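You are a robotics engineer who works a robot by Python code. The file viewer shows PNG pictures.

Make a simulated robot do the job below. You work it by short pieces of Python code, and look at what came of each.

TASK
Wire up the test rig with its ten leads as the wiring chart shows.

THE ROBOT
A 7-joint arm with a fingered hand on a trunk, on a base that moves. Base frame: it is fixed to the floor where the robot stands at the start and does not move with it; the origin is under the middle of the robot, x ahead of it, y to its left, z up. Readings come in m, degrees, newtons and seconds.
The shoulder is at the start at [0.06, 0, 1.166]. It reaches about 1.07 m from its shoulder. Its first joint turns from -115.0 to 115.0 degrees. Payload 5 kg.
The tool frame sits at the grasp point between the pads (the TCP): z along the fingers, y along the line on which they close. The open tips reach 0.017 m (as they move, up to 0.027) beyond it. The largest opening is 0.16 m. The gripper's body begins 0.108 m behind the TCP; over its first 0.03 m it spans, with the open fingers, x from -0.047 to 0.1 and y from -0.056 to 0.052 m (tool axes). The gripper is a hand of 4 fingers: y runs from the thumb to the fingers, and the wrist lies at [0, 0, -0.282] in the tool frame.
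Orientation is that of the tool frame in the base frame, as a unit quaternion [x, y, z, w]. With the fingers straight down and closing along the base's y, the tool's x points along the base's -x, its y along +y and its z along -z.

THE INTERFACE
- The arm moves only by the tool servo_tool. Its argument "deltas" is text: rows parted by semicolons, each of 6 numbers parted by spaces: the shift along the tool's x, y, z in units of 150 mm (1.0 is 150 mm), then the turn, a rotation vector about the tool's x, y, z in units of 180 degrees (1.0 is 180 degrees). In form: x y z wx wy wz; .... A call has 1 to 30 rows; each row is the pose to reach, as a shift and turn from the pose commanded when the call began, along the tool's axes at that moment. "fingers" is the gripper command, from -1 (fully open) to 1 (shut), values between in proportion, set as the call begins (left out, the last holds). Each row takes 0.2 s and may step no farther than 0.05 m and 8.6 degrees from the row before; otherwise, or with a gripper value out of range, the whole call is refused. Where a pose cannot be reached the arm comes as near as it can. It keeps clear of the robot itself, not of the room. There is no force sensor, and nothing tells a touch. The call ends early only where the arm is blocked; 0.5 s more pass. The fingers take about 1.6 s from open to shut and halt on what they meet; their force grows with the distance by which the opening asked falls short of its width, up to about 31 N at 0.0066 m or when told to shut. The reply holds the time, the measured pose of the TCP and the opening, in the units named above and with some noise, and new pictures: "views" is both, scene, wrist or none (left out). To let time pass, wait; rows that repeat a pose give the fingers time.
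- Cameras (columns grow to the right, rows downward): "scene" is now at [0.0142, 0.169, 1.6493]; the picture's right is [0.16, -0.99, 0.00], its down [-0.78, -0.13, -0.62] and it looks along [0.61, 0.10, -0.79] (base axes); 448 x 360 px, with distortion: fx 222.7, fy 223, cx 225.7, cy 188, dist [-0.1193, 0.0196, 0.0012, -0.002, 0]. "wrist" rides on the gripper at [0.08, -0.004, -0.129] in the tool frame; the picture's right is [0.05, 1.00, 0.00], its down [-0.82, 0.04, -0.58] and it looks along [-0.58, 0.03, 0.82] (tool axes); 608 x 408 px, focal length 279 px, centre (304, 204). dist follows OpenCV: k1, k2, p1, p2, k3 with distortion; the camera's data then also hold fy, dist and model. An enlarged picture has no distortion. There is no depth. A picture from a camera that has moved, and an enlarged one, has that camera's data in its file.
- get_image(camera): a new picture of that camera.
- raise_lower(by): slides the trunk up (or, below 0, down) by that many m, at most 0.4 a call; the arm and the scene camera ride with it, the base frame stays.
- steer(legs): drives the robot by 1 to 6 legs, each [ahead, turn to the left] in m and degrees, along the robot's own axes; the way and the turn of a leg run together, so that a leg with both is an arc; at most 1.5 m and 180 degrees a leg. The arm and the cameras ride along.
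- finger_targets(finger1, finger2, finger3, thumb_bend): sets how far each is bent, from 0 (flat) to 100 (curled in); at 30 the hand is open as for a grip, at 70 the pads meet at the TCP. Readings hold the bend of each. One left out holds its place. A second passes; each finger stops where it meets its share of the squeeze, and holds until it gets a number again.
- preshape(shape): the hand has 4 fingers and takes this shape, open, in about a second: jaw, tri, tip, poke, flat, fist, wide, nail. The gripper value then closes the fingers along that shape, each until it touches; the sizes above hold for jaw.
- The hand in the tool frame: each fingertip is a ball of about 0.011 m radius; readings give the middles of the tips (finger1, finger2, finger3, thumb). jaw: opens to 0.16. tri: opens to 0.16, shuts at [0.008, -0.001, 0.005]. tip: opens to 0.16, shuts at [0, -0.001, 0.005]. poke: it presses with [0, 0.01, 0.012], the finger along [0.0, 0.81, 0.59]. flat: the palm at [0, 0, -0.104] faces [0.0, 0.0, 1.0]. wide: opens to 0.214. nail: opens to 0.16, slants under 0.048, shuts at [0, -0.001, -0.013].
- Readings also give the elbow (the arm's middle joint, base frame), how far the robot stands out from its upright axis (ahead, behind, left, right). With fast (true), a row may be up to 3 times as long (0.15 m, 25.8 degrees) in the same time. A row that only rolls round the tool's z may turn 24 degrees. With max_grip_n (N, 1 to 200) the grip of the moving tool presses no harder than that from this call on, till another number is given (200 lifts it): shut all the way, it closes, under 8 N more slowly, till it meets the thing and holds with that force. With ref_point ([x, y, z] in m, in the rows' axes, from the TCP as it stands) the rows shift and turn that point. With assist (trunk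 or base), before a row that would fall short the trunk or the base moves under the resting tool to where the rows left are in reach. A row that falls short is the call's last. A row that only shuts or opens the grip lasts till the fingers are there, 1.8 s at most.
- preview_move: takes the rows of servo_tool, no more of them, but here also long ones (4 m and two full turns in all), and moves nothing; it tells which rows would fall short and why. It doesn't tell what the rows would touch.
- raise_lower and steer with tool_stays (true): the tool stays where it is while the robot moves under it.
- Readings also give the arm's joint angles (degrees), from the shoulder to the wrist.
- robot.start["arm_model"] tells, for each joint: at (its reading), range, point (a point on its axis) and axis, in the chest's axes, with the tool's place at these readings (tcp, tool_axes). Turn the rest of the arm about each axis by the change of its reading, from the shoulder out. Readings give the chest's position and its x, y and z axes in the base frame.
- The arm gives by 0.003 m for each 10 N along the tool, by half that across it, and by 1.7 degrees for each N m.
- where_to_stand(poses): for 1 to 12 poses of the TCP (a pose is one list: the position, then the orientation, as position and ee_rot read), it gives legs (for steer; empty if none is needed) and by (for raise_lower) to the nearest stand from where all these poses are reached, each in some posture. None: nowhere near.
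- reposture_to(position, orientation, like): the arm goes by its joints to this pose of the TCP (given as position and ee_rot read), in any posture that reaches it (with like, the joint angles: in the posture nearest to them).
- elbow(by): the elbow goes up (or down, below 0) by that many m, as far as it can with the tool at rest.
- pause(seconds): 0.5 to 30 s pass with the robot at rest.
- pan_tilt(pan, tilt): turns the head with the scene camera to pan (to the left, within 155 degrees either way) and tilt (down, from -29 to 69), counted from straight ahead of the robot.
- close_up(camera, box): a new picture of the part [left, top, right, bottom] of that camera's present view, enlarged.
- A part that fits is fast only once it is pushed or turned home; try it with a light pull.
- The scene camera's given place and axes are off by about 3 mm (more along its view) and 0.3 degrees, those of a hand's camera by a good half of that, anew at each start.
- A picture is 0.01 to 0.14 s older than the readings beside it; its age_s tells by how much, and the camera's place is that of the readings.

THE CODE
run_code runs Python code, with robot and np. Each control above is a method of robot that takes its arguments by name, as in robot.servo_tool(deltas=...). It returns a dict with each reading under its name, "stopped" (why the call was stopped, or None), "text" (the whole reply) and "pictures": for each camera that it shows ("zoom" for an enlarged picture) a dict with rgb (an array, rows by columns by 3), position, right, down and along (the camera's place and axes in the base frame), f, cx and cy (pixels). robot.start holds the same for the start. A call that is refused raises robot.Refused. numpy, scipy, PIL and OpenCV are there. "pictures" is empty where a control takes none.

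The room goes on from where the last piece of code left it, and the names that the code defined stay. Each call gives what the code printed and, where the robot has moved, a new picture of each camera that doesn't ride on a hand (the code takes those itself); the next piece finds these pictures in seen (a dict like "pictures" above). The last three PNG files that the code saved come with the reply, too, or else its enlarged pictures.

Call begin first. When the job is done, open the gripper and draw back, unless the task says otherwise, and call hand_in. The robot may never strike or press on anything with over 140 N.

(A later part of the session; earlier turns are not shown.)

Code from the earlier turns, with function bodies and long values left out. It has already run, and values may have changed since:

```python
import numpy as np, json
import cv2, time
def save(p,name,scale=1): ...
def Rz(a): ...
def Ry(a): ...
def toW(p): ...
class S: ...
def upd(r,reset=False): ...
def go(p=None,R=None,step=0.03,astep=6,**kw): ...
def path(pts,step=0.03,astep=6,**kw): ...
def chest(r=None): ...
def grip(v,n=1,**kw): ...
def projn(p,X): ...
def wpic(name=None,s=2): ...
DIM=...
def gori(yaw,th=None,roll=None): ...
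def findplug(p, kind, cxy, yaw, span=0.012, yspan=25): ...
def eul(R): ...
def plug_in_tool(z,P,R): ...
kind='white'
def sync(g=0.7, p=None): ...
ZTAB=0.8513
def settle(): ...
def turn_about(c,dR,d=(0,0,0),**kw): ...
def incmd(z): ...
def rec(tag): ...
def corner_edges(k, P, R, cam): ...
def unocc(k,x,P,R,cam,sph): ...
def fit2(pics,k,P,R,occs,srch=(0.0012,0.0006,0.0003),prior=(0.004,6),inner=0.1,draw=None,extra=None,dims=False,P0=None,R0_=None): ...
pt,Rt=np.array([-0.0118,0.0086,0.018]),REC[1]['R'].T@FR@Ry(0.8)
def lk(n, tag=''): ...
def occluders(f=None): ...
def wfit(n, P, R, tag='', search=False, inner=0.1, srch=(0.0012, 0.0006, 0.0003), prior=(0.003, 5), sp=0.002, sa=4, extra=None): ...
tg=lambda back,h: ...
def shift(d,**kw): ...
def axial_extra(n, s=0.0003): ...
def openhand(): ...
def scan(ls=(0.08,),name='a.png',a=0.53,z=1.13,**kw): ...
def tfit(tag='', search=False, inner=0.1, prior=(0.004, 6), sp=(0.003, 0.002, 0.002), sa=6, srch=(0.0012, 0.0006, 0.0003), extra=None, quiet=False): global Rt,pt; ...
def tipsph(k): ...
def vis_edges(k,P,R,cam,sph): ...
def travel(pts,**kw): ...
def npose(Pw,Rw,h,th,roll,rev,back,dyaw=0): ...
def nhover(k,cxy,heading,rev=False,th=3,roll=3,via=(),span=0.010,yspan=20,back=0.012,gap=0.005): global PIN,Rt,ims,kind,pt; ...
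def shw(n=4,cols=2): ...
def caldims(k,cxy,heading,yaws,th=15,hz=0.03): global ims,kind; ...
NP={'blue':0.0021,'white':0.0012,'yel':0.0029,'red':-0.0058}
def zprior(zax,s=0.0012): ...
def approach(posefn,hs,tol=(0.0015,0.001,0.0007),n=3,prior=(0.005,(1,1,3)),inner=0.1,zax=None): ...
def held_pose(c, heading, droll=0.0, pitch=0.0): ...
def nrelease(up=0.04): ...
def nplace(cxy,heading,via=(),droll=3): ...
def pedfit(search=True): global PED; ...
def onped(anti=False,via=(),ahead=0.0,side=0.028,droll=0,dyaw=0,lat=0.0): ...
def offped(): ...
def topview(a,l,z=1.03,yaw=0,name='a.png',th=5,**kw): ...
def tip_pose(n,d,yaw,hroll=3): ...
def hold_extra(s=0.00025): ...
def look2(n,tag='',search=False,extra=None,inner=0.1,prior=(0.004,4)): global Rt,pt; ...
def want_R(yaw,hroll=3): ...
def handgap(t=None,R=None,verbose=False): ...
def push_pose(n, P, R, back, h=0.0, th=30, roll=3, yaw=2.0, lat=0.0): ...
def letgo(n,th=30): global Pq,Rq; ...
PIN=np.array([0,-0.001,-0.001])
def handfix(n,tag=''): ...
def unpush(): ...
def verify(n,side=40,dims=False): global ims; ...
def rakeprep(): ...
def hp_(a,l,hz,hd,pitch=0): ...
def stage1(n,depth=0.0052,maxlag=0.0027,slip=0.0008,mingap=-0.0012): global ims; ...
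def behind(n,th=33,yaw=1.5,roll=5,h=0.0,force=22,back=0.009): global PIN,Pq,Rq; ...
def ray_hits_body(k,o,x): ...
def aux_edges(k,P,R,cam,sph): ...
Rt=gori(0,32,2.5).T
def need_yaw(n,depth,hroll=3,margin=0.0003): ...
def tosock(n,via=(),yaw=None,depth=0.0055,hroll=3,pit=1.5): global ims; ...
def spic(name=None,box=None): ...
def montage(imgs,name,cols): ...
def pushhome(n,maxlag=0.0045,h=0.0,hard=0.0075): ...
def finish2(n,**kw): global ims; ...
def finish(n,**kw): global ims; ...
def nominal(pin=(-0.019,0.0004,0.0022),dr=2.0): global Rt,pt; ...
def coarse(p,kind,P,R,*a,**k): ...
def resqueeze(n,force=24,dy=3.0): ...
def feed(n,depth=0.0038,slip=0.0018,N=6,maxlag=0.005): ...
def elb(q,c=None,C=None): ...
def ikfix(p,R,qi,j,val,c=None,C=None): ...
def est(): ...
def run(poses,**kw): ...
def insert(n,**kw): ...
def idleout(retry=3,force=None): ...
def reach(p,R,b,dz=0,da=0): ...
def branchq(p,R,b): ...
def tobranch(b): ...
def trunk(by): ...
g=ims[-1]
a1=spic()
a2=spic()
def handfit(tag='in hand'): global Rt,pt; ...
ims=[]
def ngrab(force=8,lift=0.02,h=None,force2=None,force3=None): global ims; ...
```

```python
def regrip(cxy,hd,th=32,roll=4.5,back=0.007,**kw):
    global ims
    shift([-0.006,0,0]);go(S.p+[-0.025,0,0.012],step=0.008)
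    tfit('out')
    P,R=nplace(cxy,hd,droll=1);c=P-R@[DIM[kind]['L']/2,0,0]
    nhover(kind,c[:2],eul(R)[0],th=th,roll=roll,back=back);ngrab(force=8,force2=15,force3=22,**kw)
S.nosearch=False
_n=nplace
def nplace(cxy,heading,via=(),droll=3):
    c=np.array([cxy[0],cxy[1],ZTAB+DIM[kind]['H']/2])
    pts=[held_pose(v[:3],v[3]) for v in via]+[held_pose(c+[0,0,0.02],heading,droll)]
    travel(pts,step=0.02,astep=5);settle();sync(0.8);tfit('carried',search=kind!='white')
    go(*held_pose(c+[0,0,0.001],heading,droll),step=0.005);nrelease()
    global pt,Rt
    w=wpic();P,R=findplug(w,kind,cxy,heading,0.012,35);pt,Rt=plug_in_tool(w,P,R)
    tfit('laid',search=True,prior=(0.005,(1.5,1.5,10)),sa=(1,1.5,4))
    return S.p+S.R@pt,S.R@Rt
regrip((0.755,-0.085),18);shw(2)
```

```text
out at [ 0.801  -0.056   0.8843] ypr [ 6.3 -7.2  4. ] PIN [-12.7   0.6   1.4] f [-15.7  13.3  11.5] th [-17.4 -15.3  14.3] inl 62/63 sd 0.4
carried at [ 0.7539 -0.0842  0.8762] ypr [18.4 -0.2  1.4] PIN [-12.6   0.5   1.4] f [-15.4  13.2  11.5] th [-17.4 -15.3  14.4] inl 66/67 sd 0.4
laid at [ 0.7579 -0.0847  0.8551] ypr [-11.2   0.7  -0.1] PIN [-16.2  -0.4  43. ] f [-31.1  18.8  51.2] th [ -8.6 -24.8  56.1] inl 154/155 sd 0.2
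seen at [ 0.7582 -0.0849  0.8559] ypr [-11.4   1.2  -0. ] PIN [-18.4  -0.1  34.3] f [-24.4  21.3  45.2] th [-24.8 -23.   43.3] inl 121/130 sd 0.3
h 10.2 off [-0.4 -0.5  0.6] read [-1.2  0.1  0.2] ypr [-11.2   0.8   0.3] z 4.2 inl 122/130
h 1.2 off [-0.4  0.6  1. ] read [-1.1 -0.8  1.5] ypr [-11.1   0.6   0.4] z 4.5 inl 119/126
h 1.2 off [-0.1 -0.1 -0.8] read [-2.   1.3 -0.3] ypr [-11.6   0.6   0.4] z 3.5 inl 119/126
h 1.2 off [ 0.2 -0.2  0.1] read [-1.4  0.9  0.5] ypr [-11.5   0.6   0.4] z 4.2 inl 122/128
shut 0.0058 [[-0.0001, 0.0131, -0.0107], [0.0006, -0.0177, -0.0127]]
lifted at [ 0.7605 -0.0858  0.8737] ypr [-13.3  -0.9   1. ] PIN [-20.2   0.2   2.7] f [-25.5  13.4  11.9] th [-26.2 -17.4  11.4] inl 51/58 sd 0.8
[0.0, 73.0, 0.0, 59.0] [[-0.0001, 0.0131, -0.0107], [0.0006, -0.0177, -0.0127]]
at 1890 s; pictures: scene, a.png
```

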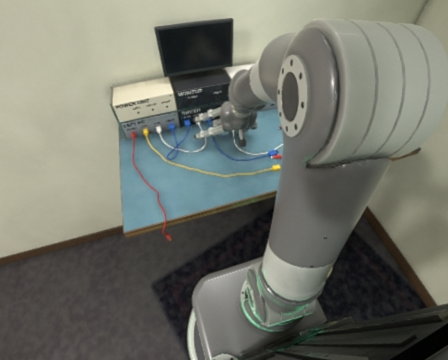

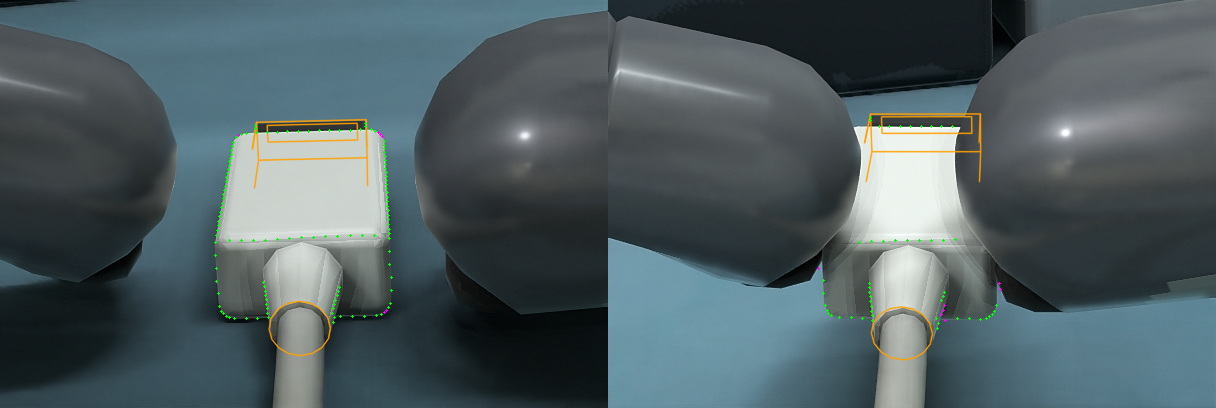

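```python
def resqueeze(n,force=24,dy=3.0):
    if dy:
        X=S.p+S.R@(pt+Rt@[DIM[kind]['T'],0,0]);turn_about(X,Rz(dy),(0,0,0),step=0.002,astep=1.5)
    for j in range(4):
        grip(1.0,2,max_grip_n=force)
        idleout(1)
        if S.last['bend'][2]<=4: break
    return look2(n,'squeezed',extra=hold_extra(0.0005))
def insert(n,force=24,**kw):
    ok=stage1(n,depth=0.0042,maxlag=0.0045,slip=0.0007)
    tip=S.P+S.Rq@[DIM[kind]['T'],0,0]
    for j in range(2):
        if not ok and tip[0]>0.0003 and abs(tip[1])<0.0014 and abs(tip[2])<0.002 and S.pin[0]<-0.013:
            resqueeze(n,force,dy=float(np.clip((0.009-S.gap)/0.0022,0,3)));tip=feed(n,slip=0.0012);ok=tip[0]>0.0028
    if ok:
        S.nosearch=False;return finish(n,**kw)
    shw();return False
S.nosearch=True
tosock('SW_RU',via=[hp_(0.775,-0.06,0.04,2)],yaw=2.5);est();insert('SW_RU')
```

```text
arrive tip [-14.55  -1.29   2.12] ypr [ 2.2 -1.8 -0.3] PIN [-19.9   0.3   2.6] lag [-0.2 -1.1  0.9] gap 25.6 inl 50/60 sd 0.6 N 20
near tip [-6.92  1.29 -0.57] ypr [ 3.3 -1.6  1. ] PIN [-19.9   0.3   2.7] lag [-1.   0.8 -1.4] gap 18.4 inl 58/59 sd 0.8 N 19
h [2.7 2.6 2.7] yaw 2.5
q [3.0, 13.1, -8.2, 110.4, -144.5, -33.2, 63.9] elbow [ 0.325 -0.011  1.288] p [ 0.818 -0.054  0.876]
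line tip [-2.08  0.28  1.45] ypr [ 2.  -1.7  0.1] PIN [-19.8   0.3   2.6] lag [1.  0.5 1.1] gap 11.5 inl 56/59 sd 0.4 N 14
line tip [-3.34  0.06  0.36] ypr [ 2.9 -1.6  0.2] PIN [-19.8   0.2   2.7] lag [-0.3 -0.2  0. ] gap 13.9 inl 54/58 sd 0.4 N 14
in0 tip [-1.93 -0.3   0.24] ypr [ 3.  -1.5  0.1] PIN [-19.6   0.3   2.5] lag [-0.2 -0.3 -0.1] gap 12.3 inl 53/59 sd 0.6 N 14
in1 tip [0.8  0.42 0.48] ypr [ 3.  -1.6  0.4] PIN [-19.7   0.3   2.6] lag [0.7 0.2 0.3] gap 9.7 inl 55/58 sd 0.6 N 14
in2 tip [1.17 0.26 0.48] ypr [ 3.1 -0.2  0.6] PIN [-19.5   0.3   2.6] lag [0.1 0.3 1.2] gap 9.2 inl 52/57 sd 0.6 N 14
in3 tip [ 1.98 -0.06  0.45] ypr [ 3.3 -0.6  1.1] PIN [-19.5   0.3   2.6] lag [-0.3  0.1  1.1] gap 8.4 inl 55/58 sd 0.6 N 14
in4 tip [2.97 0.03 0.44] ypr [ 3.4 -1.3  1.2] PIN [-19.6   0.3   2.6] lag [-0.7  0.   0.7] gap 7.5 inl 55/57 sd 0.6 N 14
in5 tip [3.55 0.28 0.45] ypr [ 3.7 -2.1  1.3] PIN [-19.6   0.3   2.5] lag [-1.5  0.1  0.3] gap 7.0 inl 56/59 sd 0.6 N 13
in6 tip [ 3.02 -0.65  0.64] ypr [ 2.6 -3.5  0.7] PIN [-16.1   0.7   2.4] lag [ 0.1  0.4 -0.2] gap 4.3 inl 45/49 sd 0.5 N 13
slides
stage 1 True
let go tip [3.15 0.18 0.55] ypr [ 4.3 -3.3  0.5] PIN [-16.1   0.5   1.9] lag [ 0.3 -0.1 -0.6] f3 3.6 inl 111/115 sd 0.3 N 16
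behind tip [3.68 0.19 0.48] ypr [ 3.9 -3.6  0.2] PIN [-36.7   0.3  13.5] lag [-0.4 -0.3  0.5] f3 28.4 inl 100/129 sd 0.4 N 21
placed PIN [-41.1  -3.2  -2. ] lag [-0.4 -0.4  0.4] gap 17.6 [[-0.0005, 0.0185, 0.006], [-0.0006, -0.0211, 0.0036]]
start PIN [-41.4  -3.3  -1.9] lag [-0.7 -0.4  0.5] gap 19.0 [[0.0, 0.0115, 0.0066], [0.0, -0.0124, 0.0056]]
p0 PIN [-41.   -2.6  -1.2] lag [-2.2 -0.8  0.2] gap 18.4 [[0.0, 0.0115, 0.0066], [0.0, -0.0124, 0.0056]]
p1 PIN [-40.   -1.3  -1. ] lag [-3.3 -0.4 -0.2] gap 17.5 [[0.0, 0.0115, 0.0066], [0.0, -0.0124, 0.0056]]
p2 PIN [-39.   -0.6  -1.5] lag [-4.3 -0.4 -1.2] gap 16.5 [[0.0, 0.0115, 0.0066], [0.0, -0.0124, 0.0056]]
p3 PIN [-36.5   0.2  -1.2] lag [-3.7  0.2 -1.6] gap 14.4 [[0.0, 0.0115, 0.0066], [0.0, -0.0124, 0.0056]]
p4 PIN [-35.   -0.2  -0.7] lag [-4.2 -0.1 -1.8] gap 12.9 [[0.0, 0.0115, 0.0066], [0.0, -0.0124, 0.0056]]
p5 PIN [-34.2  -0.9  -0.4] lag [-5.5 -1.  -1.8] gap 12.2 [[-0.0003, 0.0107, 0.0065], [0.0, -0.0124, 0.0056]]
p6 PIN [-33.6  -0.8   0.7] lag [-6.9 -1.3 -0.9] gap 11.5 [[-0.0003, 0.0107, 0.0065], [0.0, -0.0124, 0.0056]]
p7 PIN [-33.3  -0.9   0.3] lag [-8.5 -1.8 -0.9] gap 11.1 [[-0.0003, 0.0107, 0.0065], [0.0002, -0.0108, 0.0048]]
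bottomed
locate n 20 rms 0.9 [-0.98 -0.21 -0.51] [-0.02 -0.03  0.07]
SW_RU shoulder [0.03 0.43 0.24] [-0.1 -0.5 -0.4] {'n': 108, 'inl': 98, 'rms': 0.053, 'sd': 0.39}
DONE 8
at 1931 s; pictures: scene, a.png
```

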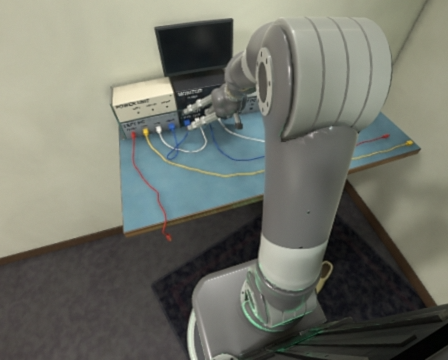

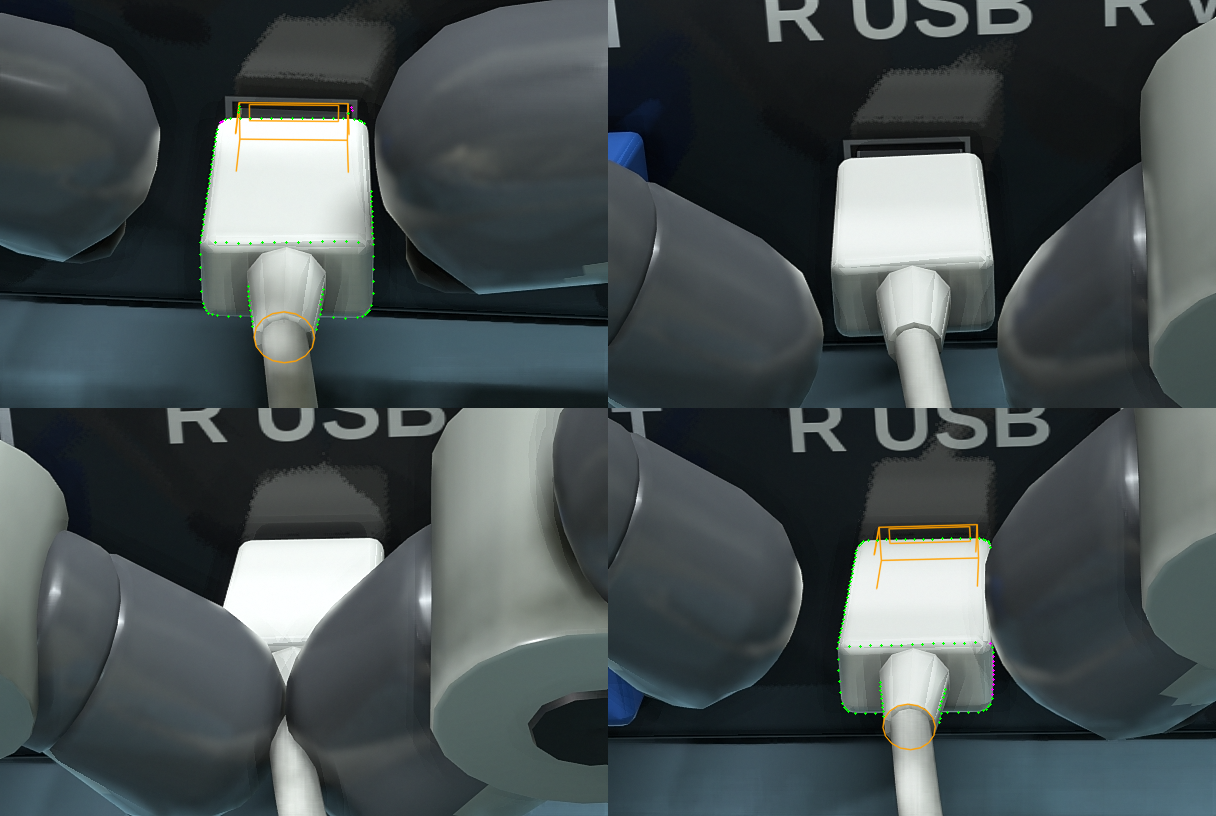

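```python
def pushhome(n,maxlag=0.0045,h=0.0,hard=0.0075):
    q=handfix(n,'start');l0=np.clip(S.lag[0],-0.001,0.001);last=q[0]
    for k in range(13):
        shift([0.002,np.clip(-q[1]*0.5,-0.001,0.001),np.clip((h-q[2])*0.5,-0.0012,0.0012)]);q=handfix(n,'p%d'%k)
        home=q[0]>-DIM[kind]['L']-0.0094
        if S.lag[0]-l0<-(maxlag if home else hard) and q[0]-last<(0.00085 if home else 0.0005): print('bottomed');break
        if S.lag[0]<-0.009: print('force');break
        if q[0]>-DIM[kind]['L']-0.002 or S.gap<-0.002: print('limit');break
        last=q[0]
def retreat():
    path([(S.p+[-0.02,0,0.05],S.R),(S.p+[-0.07,0,0.09],S.R)]);upd(robot.preshape(shape='nail'))
retreat();trunk(0.08)
o=topview(0.62,-0.28,1.10,yaw=5,arange=(0.5,0.98),lrange=(0.05,-0.75),res=0.00065);est()
```

```text
trunk [-0.61, 0.38] None [-0.1  1.  -2.3]
q [16.3, 7.5, -22.0, 89.8, -145.3, -95.0, 75.5] elbow [ 0.28  -0.037  1.379] p [ 0.618 -0.279  1.098]
at 1937 s; pictures: scene, a.png
```

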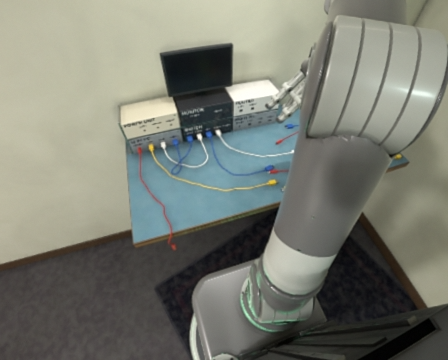

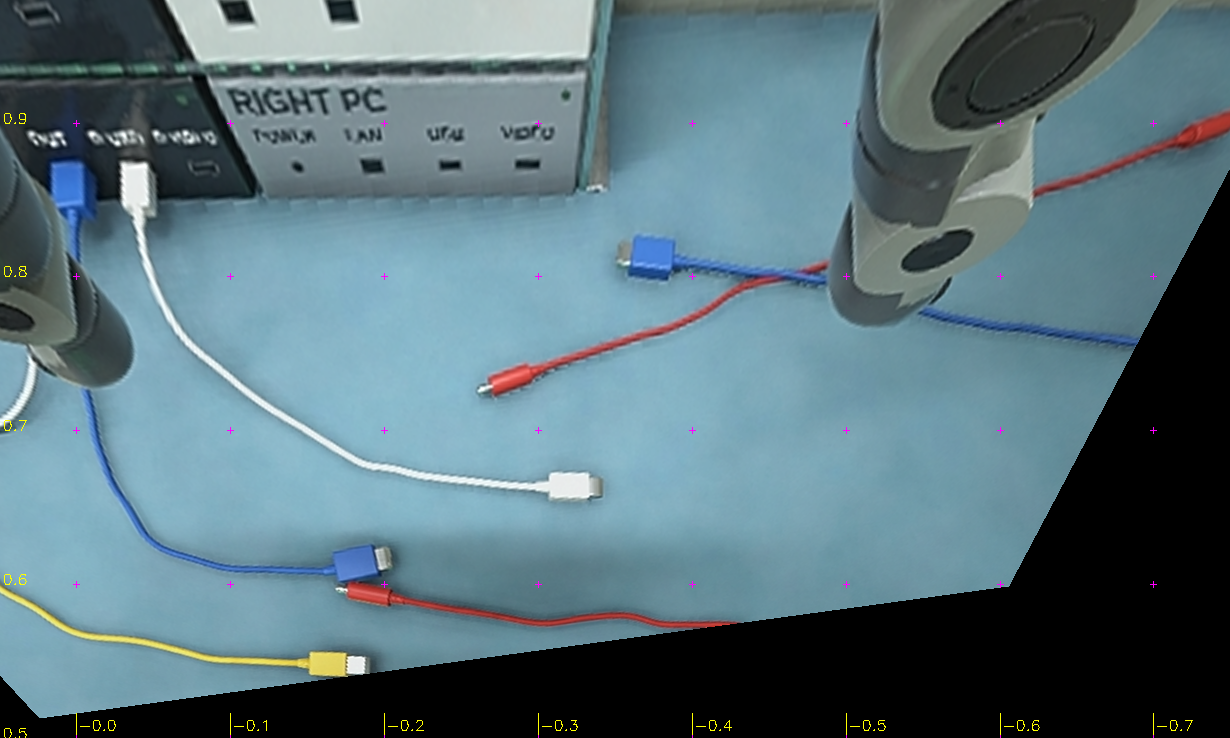

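```python
nhover('blue',(0.812,-0.374),87,th=12,roll=3,back=0.011,via=[(np.array([0.70,-0.40,1.0]),gori(75,12,2))]);est()
ngrab(force=8,force2=12);shw()
```

```text
seen at [ 0.8125 -0.3745  0.8547] ypr [81.9 -0.7  1.3] PIN [-12.4   1.5  39.4] f [-16.5  23.3  51.1] th [-12.5 -23.8  51.6] inl 120/144 sd 0.3
q [33.0, 64.2, -10.0, 27.7, -121.0, -121.0, 8.1] elbow [ 0.505 -0.204  1.131] p [ 0.811 -0.374  0.893]
h 11.1 off [-1.5 -1.7 -1.8] read [ 1.  -2.1  1.2] ypr [82.1  0.6  0.2] z 6.4 inl 134/148
h 2.1 off [ 1.3 -0.4  0. ] read [ 0.9 -0.8  1. ] ypr [81.8  1.1  0. ] z 6.1 inl 135/147
shut 0.0109 [[-0.0002, 0.0157, -0.0119], [0.0007, -0.02, -0.0142]]
stuck [7.0, 72.0, 6.0, 57.0]
lifted at [ 0.8109 -0.3736  0.8754] ypr [81.7  0.   1.7] PIN [-14.6   0.    3.1] f [-17.   16.9  13.5] th [-17.6 -19.5  13.9] inl 92/101 sd 0.2
[0.0, 72.0, 0.0, 58.0] [[0.0001, 0.0163, -0.0113], [0.0007, -0.0201, -0.0126]]
at 1957 s; pictures: scene, a.png
```

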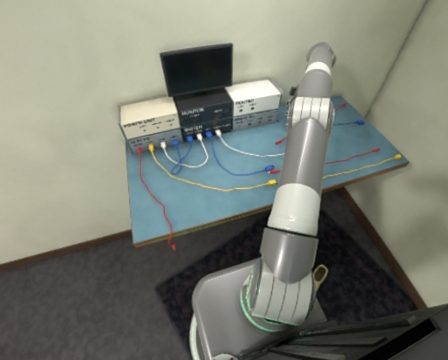

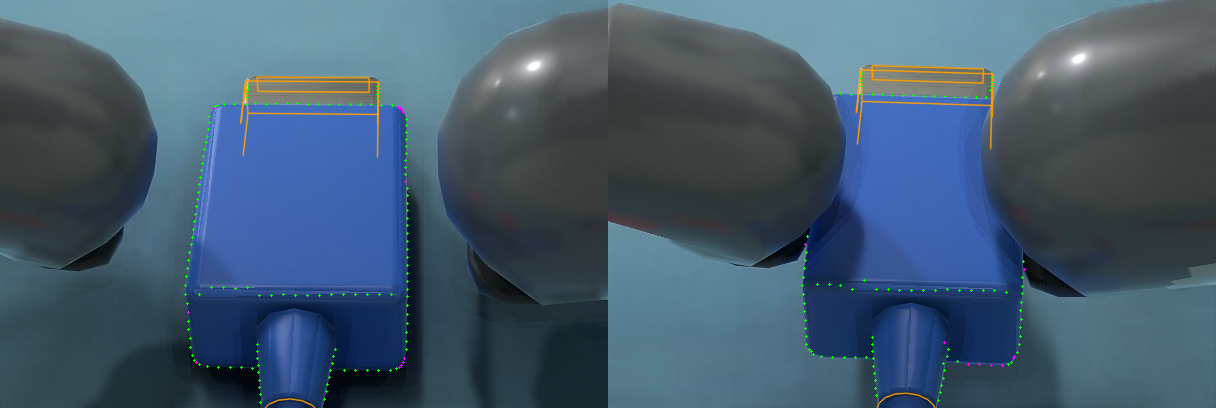

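```python
travel([hp_(0.77,-0.385,0.05,84),hp_(0.70,-0.37,0.08,88),hp_(0.68,-0.2,0.08,85),hp_(0.69,-0.05,0.08,70)],step=0.015,astep=4);est()
P,R=nplace((0.765,-0.145),25,via=[(0.73,-0.10,ZTAB+0.07,45)],droll=1);cB=P-R@[DIM[kind]['L']/2,0,0];hB=eul(R)[0]
go(S.p+[-0.05,0,0.08]);o=topview(0.62,-0.28,1.10,yaw=5,arange=(0.5,0.98),lrange=(0.05,-0.75),res=0.00065);est()
```

```text
q [2.3, 14.1, -12.6, 106.9, -143.0, -71.2, 16.5] elbow [ 0.329 -0.011  1.369] p [ 0.689 -0.051  0.933]
carried at [ 0.7653 -0.1465  0.8767] ypr [25.3  0.1  1.7] PIN [-14.5   0.    2.9] f [-16.5  16.7  12.4] th [-17.7 -19.3  14. ] inl 86/97 sd 0.3
laid at [ 0.7692 -0.1407  0.8567] ypr [ 5.6 -0.3 -0.4] PIN [-18.9  -4.7  43.9] f [-29.   17.   56.2] th [-13.3 -30.   55.6] inl 148/155 sd 0.2
q [8.7, 8.9, -31.1, 88.7, -142.6, -96.1, 74.3] elbow [ 0.287 -0.033  1.375] p [ 0.62  -0.28   1.101]
at 1980 s; pictures: scene, a.png
```

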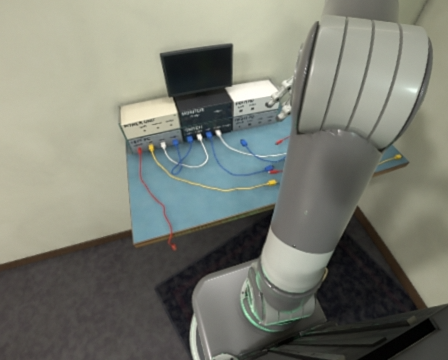

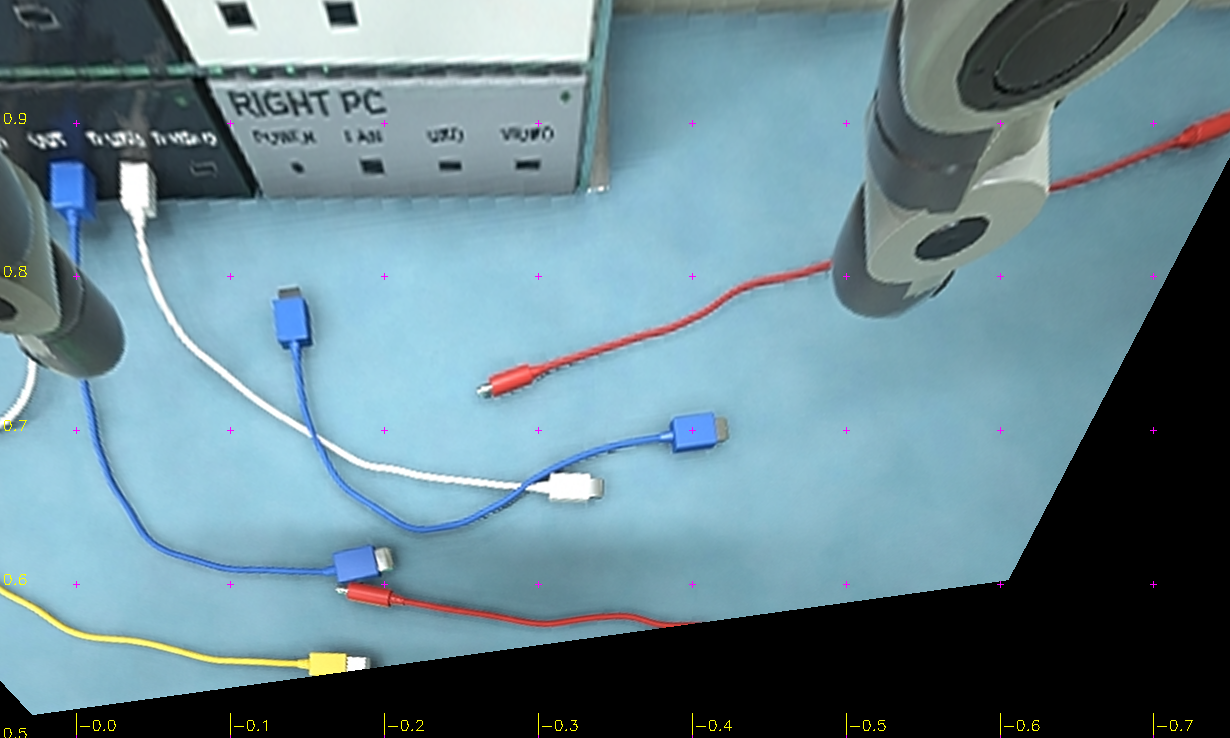

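```python
trunk(-0.08)
nhover('blue',cB[:2],hB,th=32,roll=4.5,back=0.0075,via=[(np.array([0.70,-0.17,1.0]),gori(8,25,3))]);est()
ngrab(force=8,force2=15,force3=22)
tosock('SW_RV',via=[hp_(0.785,-0.11,0.05,4)],yaw=2.5);est();insert('SW_RV')
```

```text
trunk [-0.53, 0.46] None [-0.3  0.2  0.6]
seen at [ 0.7702 -0.1408  0.8564] ypr [ 6.   0.3 -0.2] PIN [-19.3   1.8  35.8] f [-24.7  24.6  47. ] th [-25.7 -23.4  45.4] inl 130/142 sd 0.2
q [2.7, 9.2, -22.0, 113.3, -131.2, -43.0, 47.3] elbow [ 0.295 -0.02   1.295] p [ 0.765 -0.139  0.891]
h 11.1 off [ 1.  -1.  -1.1] read [ 1.6 -0.1 -2.5] ypr [ 5.8  0.1 -0.2] z 3.8 inl 132/141
h 2.1 off [ 0.6  0.8 -0.3] read [ 1.3 -0.2 -3. ] ypr [ 5.6  0.2 -0.1] z 3.5 inl 129/140
shut 0.0107 [[-0.0004, 0.016, -0.0116], [0.0004, -0.0205, -0.0144]]
lifted at [ 0.7697 -0.1401  0.8764] ypr [ 3.1 -1.1  0.4] PIN [-19.4  -0.1   3.4] f [-25.2  15.7  13.9] th [-24.8 -19.9  13. ] inl 80/85 sd 0.4
[0.0, 72.0, 3.0, 58.0] [[-0.0004, 0.016, -0.0116], [-0.0002, -0.0196, -0.0137]]
arrive tip [-14.31  -0.71   0.35] ypr [ 2.8 -1.6  0.3] PIN [-19.4  -0.1   3.4] lag [-0.3 -0.7 -0.7] gap 22.9 inl 77/86 sd 0.4 N 21
near tip [-5.98 -0.3   0.12] ypr [ 2.2 -1.5 -0.3] PIN [-19.6  -0.1   3.5] lag [-0.2 -0.3 -0.6] gap 13.7 inl 79/86 sd 0.4 N 19
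h [3.4 3.4 3.5] yaw 2.5
q [-2.2, 15.3, -20.2, 108.1, -132.6, -38.7, 52.6] elbow [ 0.336 -0.007  1.286] p [ 0.82  -0.094  0.877]
line tip [-3.27 -0.16  0.67] ypr [ 2.6 -1.5  0. ] PIN [-19.4  -0.1   3.4] lag [-0.1 -0.1  0.3] gap 11.6 inl 72/85 sd 0.3 N 17
in0 tip [-1.54  0.26  0.31] ypr [ 2.4 -1.2 -0.1] PIN [-19.3  -0.    3.4] lag [0.  0.4 0.1] gap 9.6 inl 72/85 sd 0.4 N 16
in1 tip [-0.59 -0.11  0.15] ypr [ 2.4 -1.2 -0.2] PIN [-19.3  -0.1   3.3] lag [-0.8  0.2 -0. ] gap 8.7 inl 76/85 sd 0.4 N 16
in2 tip [ 0.13 -0.23  0.33] ypr [ 2.5 -1.2  0.2] PIN [-19.1  -0.    3.2] lag [-1.1 -0.  -0. ] gap 7.7 inl 73/86 sd 0.4 N 16
in3 tip [1.42 0.33 0.37] ypr [ 2.6 -1.3  0. ] PIN [-19.3  -0.    3.4] lag [-1.2  0.3  0.2] gap 6.5 inl 77/85 sd 0.4 N 15
in4 tip [1.84 0.2  1.26] ypr [ 2.6 -2.3  0.4] PIN [-18.8   0.    3. ] lag [-1.6  0.2  0.3] gap 5.6 inl 77/85 sd 0.4 N 15
in5 tip [2.07 0.07 1.13] ypr [ 2.6 -1.8  0.3] PIN [-18.7   0.    3. ] lag [-2.5  0.1  0.3] gap 5.4 inl 77/85 sd 0.4 N 16
slides
stage 1 False
stuck [0.0, 72.0, 14.0, 58.0]
squeezed tip [1.84 0.02 1.73] ypr [ 4.3 -4.   0.9] PIN [-17.1  -0.5   3.3] lag [-1.2 -0.5  0.2] gap 8.8 inl 77/83 sd 0.4 N 17
more tip [1.94 0.03 1.59] ypr [ 4.3 -3.4  0.9] PIN [-17.1  -0.5   3.3] lag [-2.3 -0.5  0.4] gap 8.6 inl 76/84 sd 0.4 N 17
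more tip [ 2.17 -0.04  1.34] ypr [ 4.4 -2.5  0.9] PIN [-17.   -0.5   3.3] lag [-3.1 -0.6  0.5] gap 8.3 inl 76/83 sd 0.4 N 16
more tip [ 2.92 -0.06  0.6 ] ypr [ 4.4 -1.5  0.9] PIN [-17.   -0.6   3.3] lag [-3.5 -0.7  0.3] gap 7.5 inl 75/84 sd 0.4 N 16
more tip [ 3.29 -0.12  0.59] ypr [ 4.5 -1.   0.9] PIN [-16.9  -0.6   3.3] lag [-4.3 -0.7  0.5] gap 7.2 inl 75/84 sd 0.4 N 16
more tip [ 3.94 -0.22  0.64] ypr [4.5 0.1 1.1] PIN [-16.2  -0.5   3.4] lag [-4.1 -0.7  1.1] gap 5.9 inl 73/85 sd 0.4 N 15
let go tip [4.54 0.43 0.43] ypr [ 6.  -0.4  1.5] PIN [-16.5   0.5   4. ] lag [-0.   0.8  0.6] f3 1.3 inl 128/140 sd 0.2 N 16
behind tip [4.96 0.51 0.39] ypr [ 5.8 -1.   1.2] PIN [-37.3   1.4  11.2] lag [ 0.2  0.2 -1.3] f3 26.4 inl 107/122 sd 0.3 N 27
placed PIN [-38.9  -4.5  -0.6] lag [ 0.3 -0.5 -0.3] gap 18.0 [[0.0001, 0.0187, 0.0056], [-0.0002, -0.0219, 0.004]]
stuck [10.0, 70.0, 0.0, 69.0]
start PIN [-39.6  -4.1  -0.4] lag [-0.4 -0.1 -0. ] gap 19.8 [[0.0004, 0.01, 0.0069], [-0.0006, -0.0134, 0.0033]]
p0 PIN [-39.6  -4.    0.5] lag [-2.3 -1.   0.7] gap 19.7 [[0.0004, 0.01, 0.0069], [-0.0006, -0.0134, 0.0033]]
p1 PIN [-39.2  -2.8   0.4] lag [-4.  -0.8  0.9] gap 19.3 [[-0.0001, 0.01, 0.0059], [-0.0006, -0.0134, 0.0033]]
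p2 PIN [-38.7  -2.3   0.3] lag [-5.5 -1.3  1. ] gap 18.8 [[-0.0001, 0.0091, 0.005], [-0.0006, -0.0134, 0.0033]]
p3 PIN [-35.6  -0.8  -0.4] lag [-4.4 -0.8  0.4] gap 15.4 [[0.0003, 0.0098, 0.0064], [-0.0006, -0.0134, 0.0033]]
p4 PIN [-34.5  -0.7   0.1] lag [-5.3 -1.1  0.7] gap 14.4 [[0.0005, 0.0096, 0.0043], [-0.0006, -0.0134, 0.0033]]
p5 PIN [-34.2  -0.7  -0.8] lag [-7.  -1.4 -0.1] gap 14.2 [[0.0005, 0.0096, 0.0043], [-0.0006, -0.0134, 0.0033]]
bottomed
locate n 27 rms 1.04 [-0.07 -0.43 -0.25] [ 0.08 -0.02 -0.05]
SW_RV shoulder [ 1.13  0.19 -0.03] [-0.3 -0.8  0.1] {'n': 119, 'inl': 104, 'rms': 0.037, 'sd': 0.38}
DONE 9
at 2046 s; pictures: scene, a.png
```

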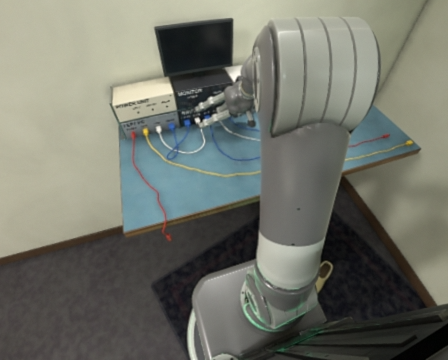

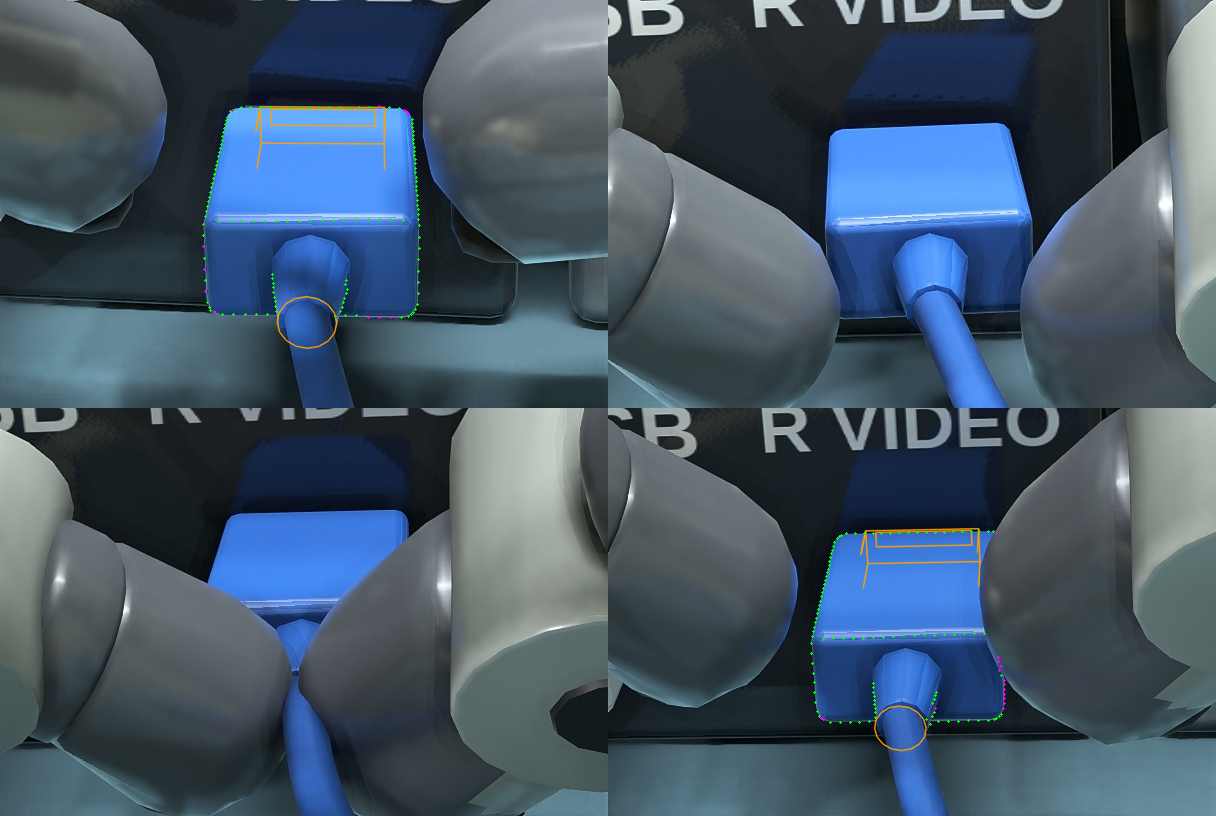

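```python
retreat()
o=topview(0.60,-0.20,1.12,yaw=5,arange=(0.46,0.98),lrange=(0.15,-0.70),res=0.00065,name='b.png');est()
r=robot.pan_tilt(pan=112,tilt=35);upd(r)
p=toW(r['pictures']['scene']);uv=projn(p,np.array([-0.30,1.0,0.85]));print(uv)
z=robot.close_up(camera='scene',box=[int(uv[0]-70),int(uv[1]-56),int(uv[0]+70),int(uv[1]+56)])['pictures']['zoom']['rgb'];save(cv2.resize(z,None,fx=2,fy=2),'a.png')
upd(robot.pan_tilt(pan=-18,tilt=54))
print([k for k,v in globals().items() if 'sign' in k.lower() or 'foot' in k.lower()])
```

```text
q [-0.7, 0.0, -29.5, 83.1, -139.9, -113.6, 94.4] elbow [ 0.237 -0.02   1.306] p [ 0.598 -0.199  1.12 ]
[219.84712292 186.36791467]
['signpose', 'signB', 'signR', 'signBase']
at 2056 s; pictures: scene, b.png, a.png
```

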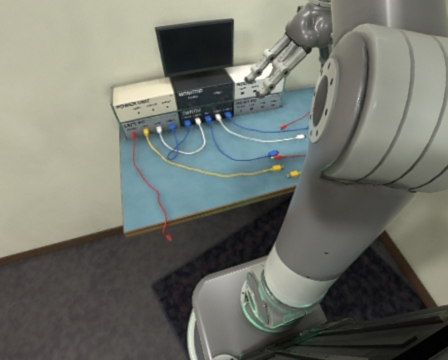

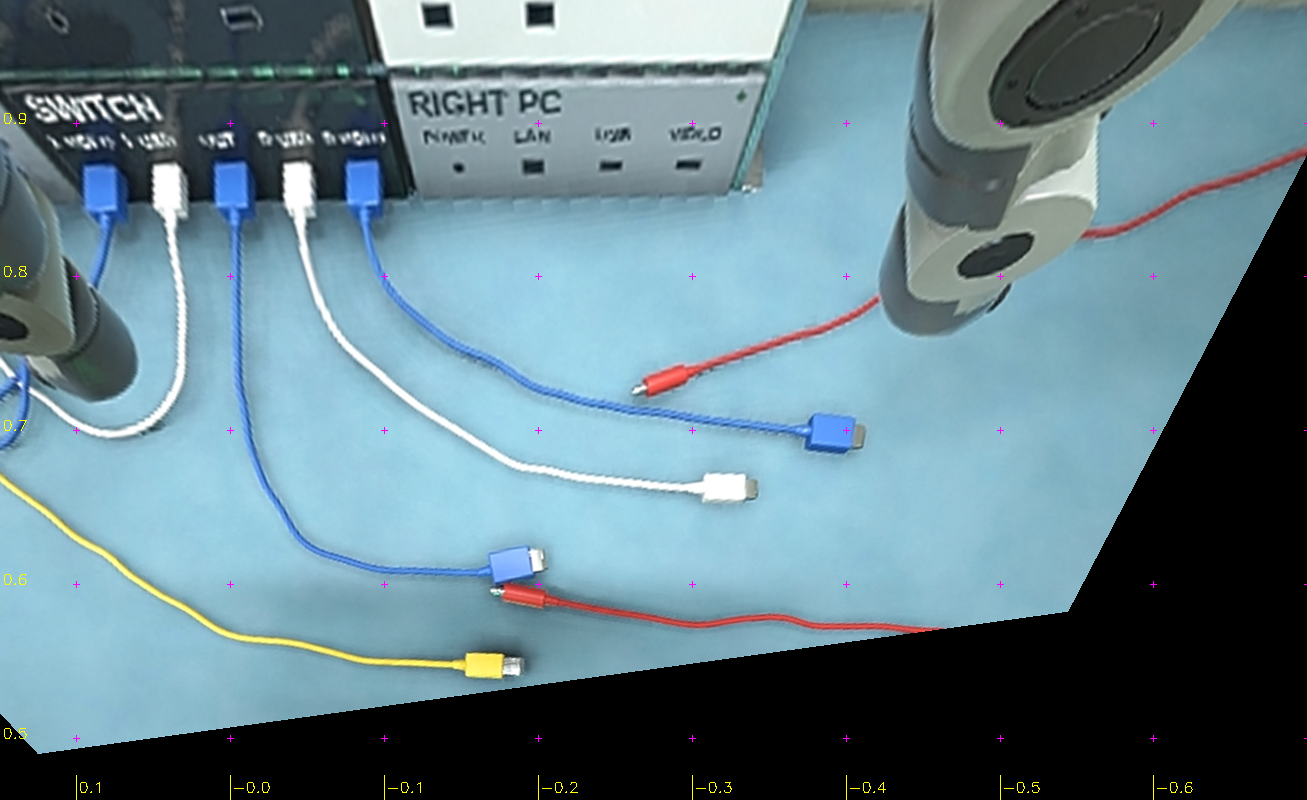

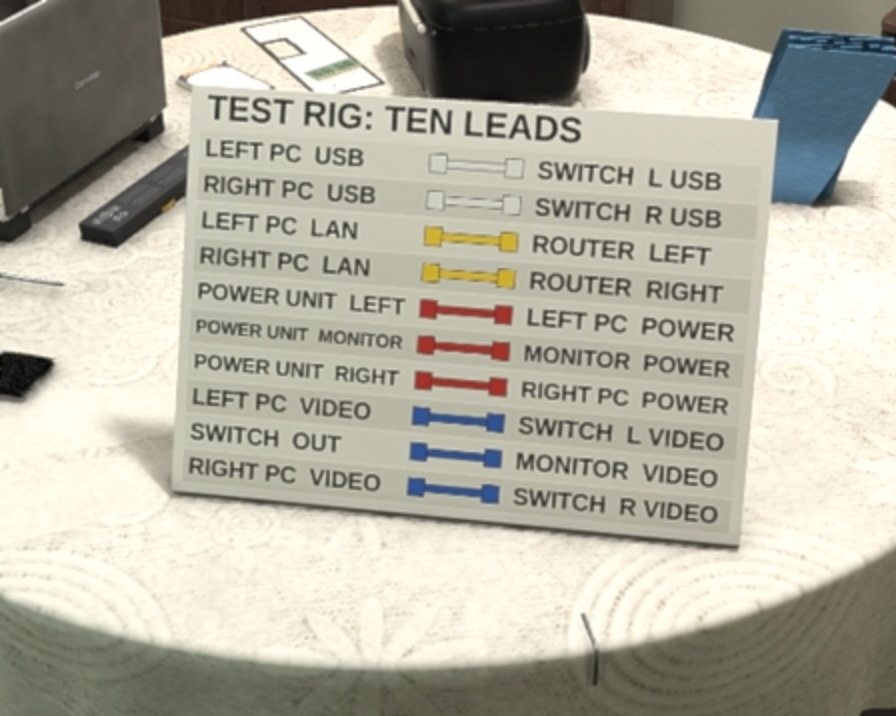

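```python
trunk(0.10)
nhover('red',(0.733,-0.282),112,th=15,roll=1.5,back=0.009,via=[(np.array([0.66,-0.27,1.03]),gori(70,15,1))]);est()
ngrab(force=5,h=-0.0047,force2=15);shw()
```

```text
trunk [-0.63, 0.36] None [ 1.5 -0.5  0.3]
seen at [ 0.7339 -0.2829  0.8564] ypr [ 1.098e+02 -7.000e-01  1.000e-01] PIN [-13.6   1.2  37.2] f [-16.7  21.8  48.3] th [-15.9 -19.6  49.4] inl 110/118 sd 0.3
q [19.9, 43.7, -20.7, 71.7, -129.3, -97.5, -34.7] elbow [ 0.473 -0.111  1.273] p [ 0.732 -0.284  0.893]
h 4.3 off [-2.3  0.9 -0.3] read [ 0.3 -2.   0.5] ypr [ 1.093e+02 -1.100e+00  1.000e-01] z 6.0 inl 110/113
h -4.7 off [ 1.4 -0.6 -0.3] read [ 1.1 -2.   0.1] ypr [ 1.095e+02 -6.000e-01  1.000e-01] z 5.8 inl 108/113
shut 0.0051 [[0.0004, 0.0123, -0.0119], [-0.0003, -0.0162, -0.0139]]
lifted at [ 0.7339 -0.2807  0.8753] ypr [ 1.091e+02 -3.100e+00  1.000e-01] PIN [-17.8  -0.2  -3.1] f [-19.6  12.9   6.5] th [-20.1 -15.9   9.2] inl 66/68 sd 0.8
[0.0, 74.0, 0.0, 60.0] [[-0.0002, 0.0125, -0.0105], [-0.0003, -0.0162, -0.0139]]
at 2074 s; pictures: scene, a.png
```

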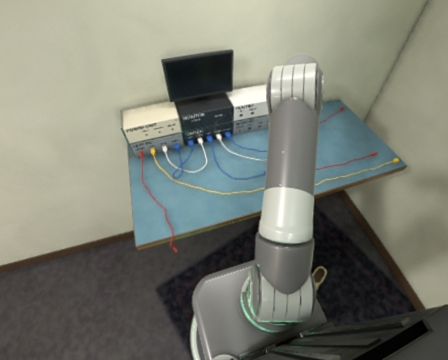

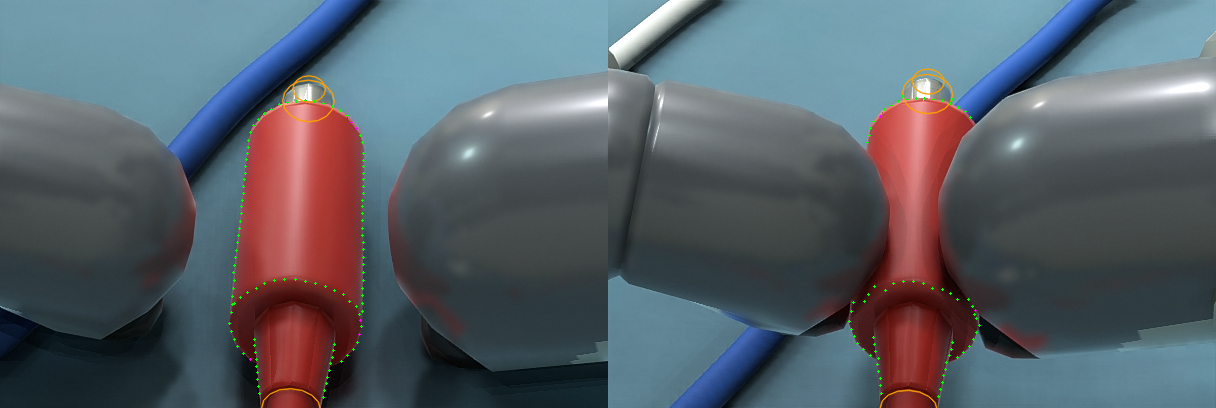

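```python
travel([hp_(0.72,-0.31,0.08,112),hp_(0.67,-0.42,0.19,115)],step=0.015,astep=4);est()
def lift(by):
    r=robot.raise_lower(by=by);upd(r,True);print('trunk',r['trunk travel left (down, up)'],r['stopped'],S.p.round(3))
lift(0.12);lift(0.11);lift(0.11);upd(robot.pause(seconds=2));tfit('hoisted',search=True);est()
save(spic(box=[100,40,448,320]),'a.png')
```

```text
q [35.3, 45.5, -20.4, 46.1, -118.4, -127.7, -28.7] elbow [ 0.441 -0.182  1.266] p [ 0.671 -0.424  1.037]
trunk [-0.75, 0.24] None [ 0.673 -0.428  1.156]
trunk [-0.86, 0.13] None [ 0.673 -0.427  1.266]
trunk [-0.97, 0.02] None [ 0.672 -0.427  1.375]
hoisted at [ 0.6719 -0.424   1.3806] ypr [114.8 -11.7   0.3] PIN [-17.3   0.   -3.7] f [-17.   12.7   8.2] th [-16.9 -15.7   8.8] inl 70/71 sd 0.5
q [36.4, 45.4, -18.0, 45.5, -119.7, -128.1, -27.7] elbow [ 0.435 -0.184  1.605] p [ 0.672 -0.427  1.375]
at 2088 s; pictures: scene, a.png
```

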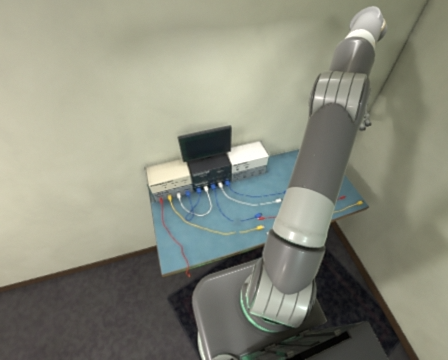

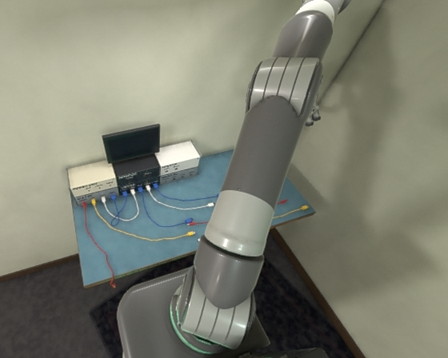

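```python
travel([hp_(0.64,-0.2,0.54,70,10),hp_(0.60,0.0,0.54,20,10),hp_(0.585,0.13,0.54,-25,10)],step=0.015,astep=4);upd(robot.pause(seconds=3));est()
a1=spic(box=[60,60,360,300]);lift(-0.07);a2=spic(box=[60,60,360,300]);montage([a1,a2],'a.png',2)
```

```text
q [-7.1, -8.8, 14.4, 117.0, -163.6, -75.1, 159.6] elbow [0.176 0.007 1.746] p [0.583 0.132 1.386]
trunk [-0.9, 0.09] None [0.585 0.133 1.32 ]
at 2106 s; pictures: scene, a.png
```

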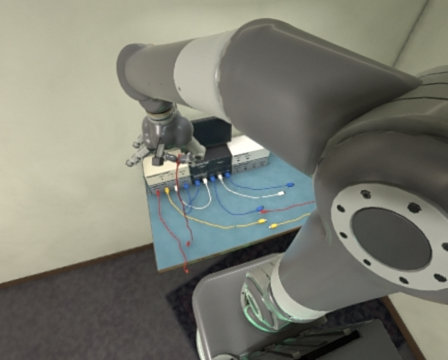

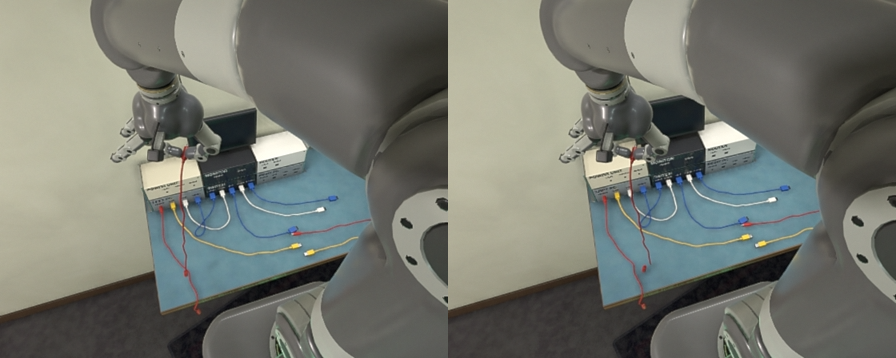

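```python
def hz(): return (S.p+S.R@(pt-Rt@[DIM[kind]['L']/2,0,0]))[2]-ZTAB
for (a,l,hd,dz) in ((0.61,0.10,-5,-0.07),(0.635,0.06,0,-0.08),(0.665,0.02,5,-0.08),(0.70,0.0,8,-0.07)):
    travel([hp_(a,l,hz(),hd,10)],step=0.012,astep=4);lift(dz)
est();print(hz());tfit('low',search=True);save(spic(box=[60,60,360,300]),'a.png')
```

```text
trunk [-0.83, 0.16] None [0.608 0.101 1.249]
trunk [-0.75, 0.24] None [0.63  0.061 1.17 ]
trunk [-0.67, 0.32] None [0.664 0.02  1.088]
trunk [-0.6, 0.39] None [6.960e-01 1.000e-03 1.018e+00]
q [-2.9, 3.6, -5.3, 104.7, -155.7, -73.1, 98.3] elbow [ 0.264 -0.002  1.374] p [6.960e-01 1.000e-03 1.018e+00]
0.17195842696210129
low at [6.9950e-01 8.0000e-04 1.0235e+00] ypr [  8.3 -11.3  -0.1] PIN [-17.4   0.1  -3.8] f [-16.9  12.8   8. ] th [-16.8 -15.7   8.7] inl 67/72 sd 0.4
at 2120 s; pictures: scene, a.png
```

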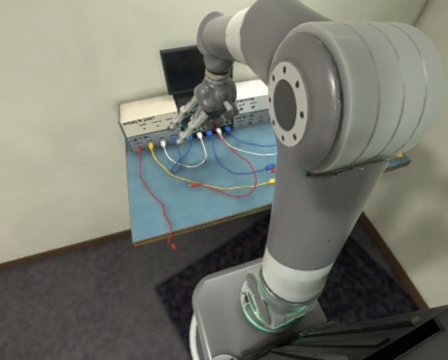

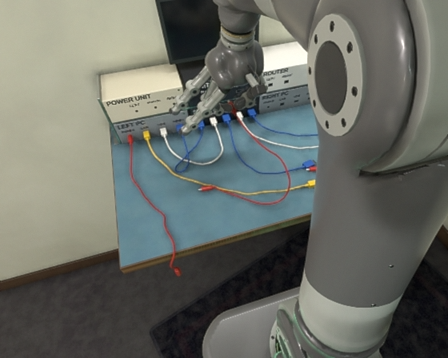

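```python
trunk(-0.07);c0,C0=chest();S.pit=1.5
for hr in (20,25,30,35):
    p,R=tip_pose('M_P',(0.005,0,0),1.0,hr);print(hr,round(handgap(p,R,True)*1e3,1),'f3',(p+R@np.array(S.last['fingertips'][2])).round(3),'th',(p+R@np.array([0,-0.06,-0.05])).round(3),reach(p,R,'B'))
```

```text
trunk [-0.53, 0.46] None [-0.1 -0.3  0.3]
[ -16.  1000.  1000.  1000.  1000.     7.8]
20 -16.0 f3 [0.855 0.148 1.006] th [ 0.833 -0.04   0.974] [6, 32, 0, 65, -128, -103, 112]
[ -15.8 1000.  1000.  1000.  1000.     7.8]
25 -15.8 f3 [0.855 0.142 1.016] th [ 0.833 -0.041  0.968] [8, 33, 0, 66, -123, -104, 110]
[1000.  1000.  1000.  1000.  1000.     7.8]
30 7.8 f3 [0.855 0.137 1.025] th [ 0.833 -0.043  0.961] [10, 34, 0, 66, -117, -105, 108]
[1000.  1000.  1000.  1000.  1000.     7.7]
35 7.7 f3 [0.855 0.13  1.034] th [ 0.833 -0.043  0.955] [12, 35, 0, 66, -112, -107, 106]
at 2122 s; pictures: scene
```

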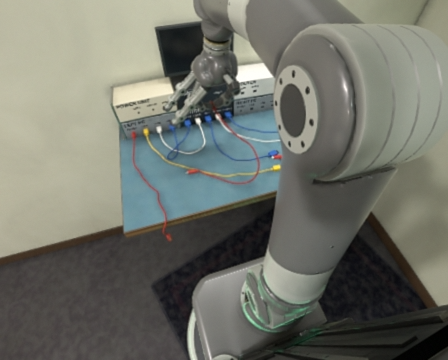

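```python
S.pit=1.5;p,R=tip_pose('M_P',(-0.06,-0.005,0.03),2.0,30)
tosock('M_P',via=[(p,R)],yaw=1.0,hroll=30);est()
montage([cv2.resize(S.w['rgb'],(608,408))]+ims,'a.png',2)
```

```text
arrive tip [-13.42   2.71   0.6 ] ypr [ 1.1 -1.3 28.5] PIN [-17.1   0.   -4.2] lag [ 0.8  2.8 -0.6] gap 25.9 inl 68/71 sd 0.4 N 23
near tip [-6.21 -0.81  0.78] ypr [ 1.2 -1.1 28.5] PIN [-16.7   0.1  -4.7] lag [ 0.2 -0.6 -0.3] gap 18.3 inl 65/67 sd 0.4 N 22
h [-3.8 -4.2 -4.7] yaw 1.0
q [8.0, 32.1, -3.6, 69.6, -116.3, -103.8, 104.8] elbow [ 0.437 -0.033  1.228] p [0.819 0.034 0.948]
at 2130 s; pictures: scene, a.png
```

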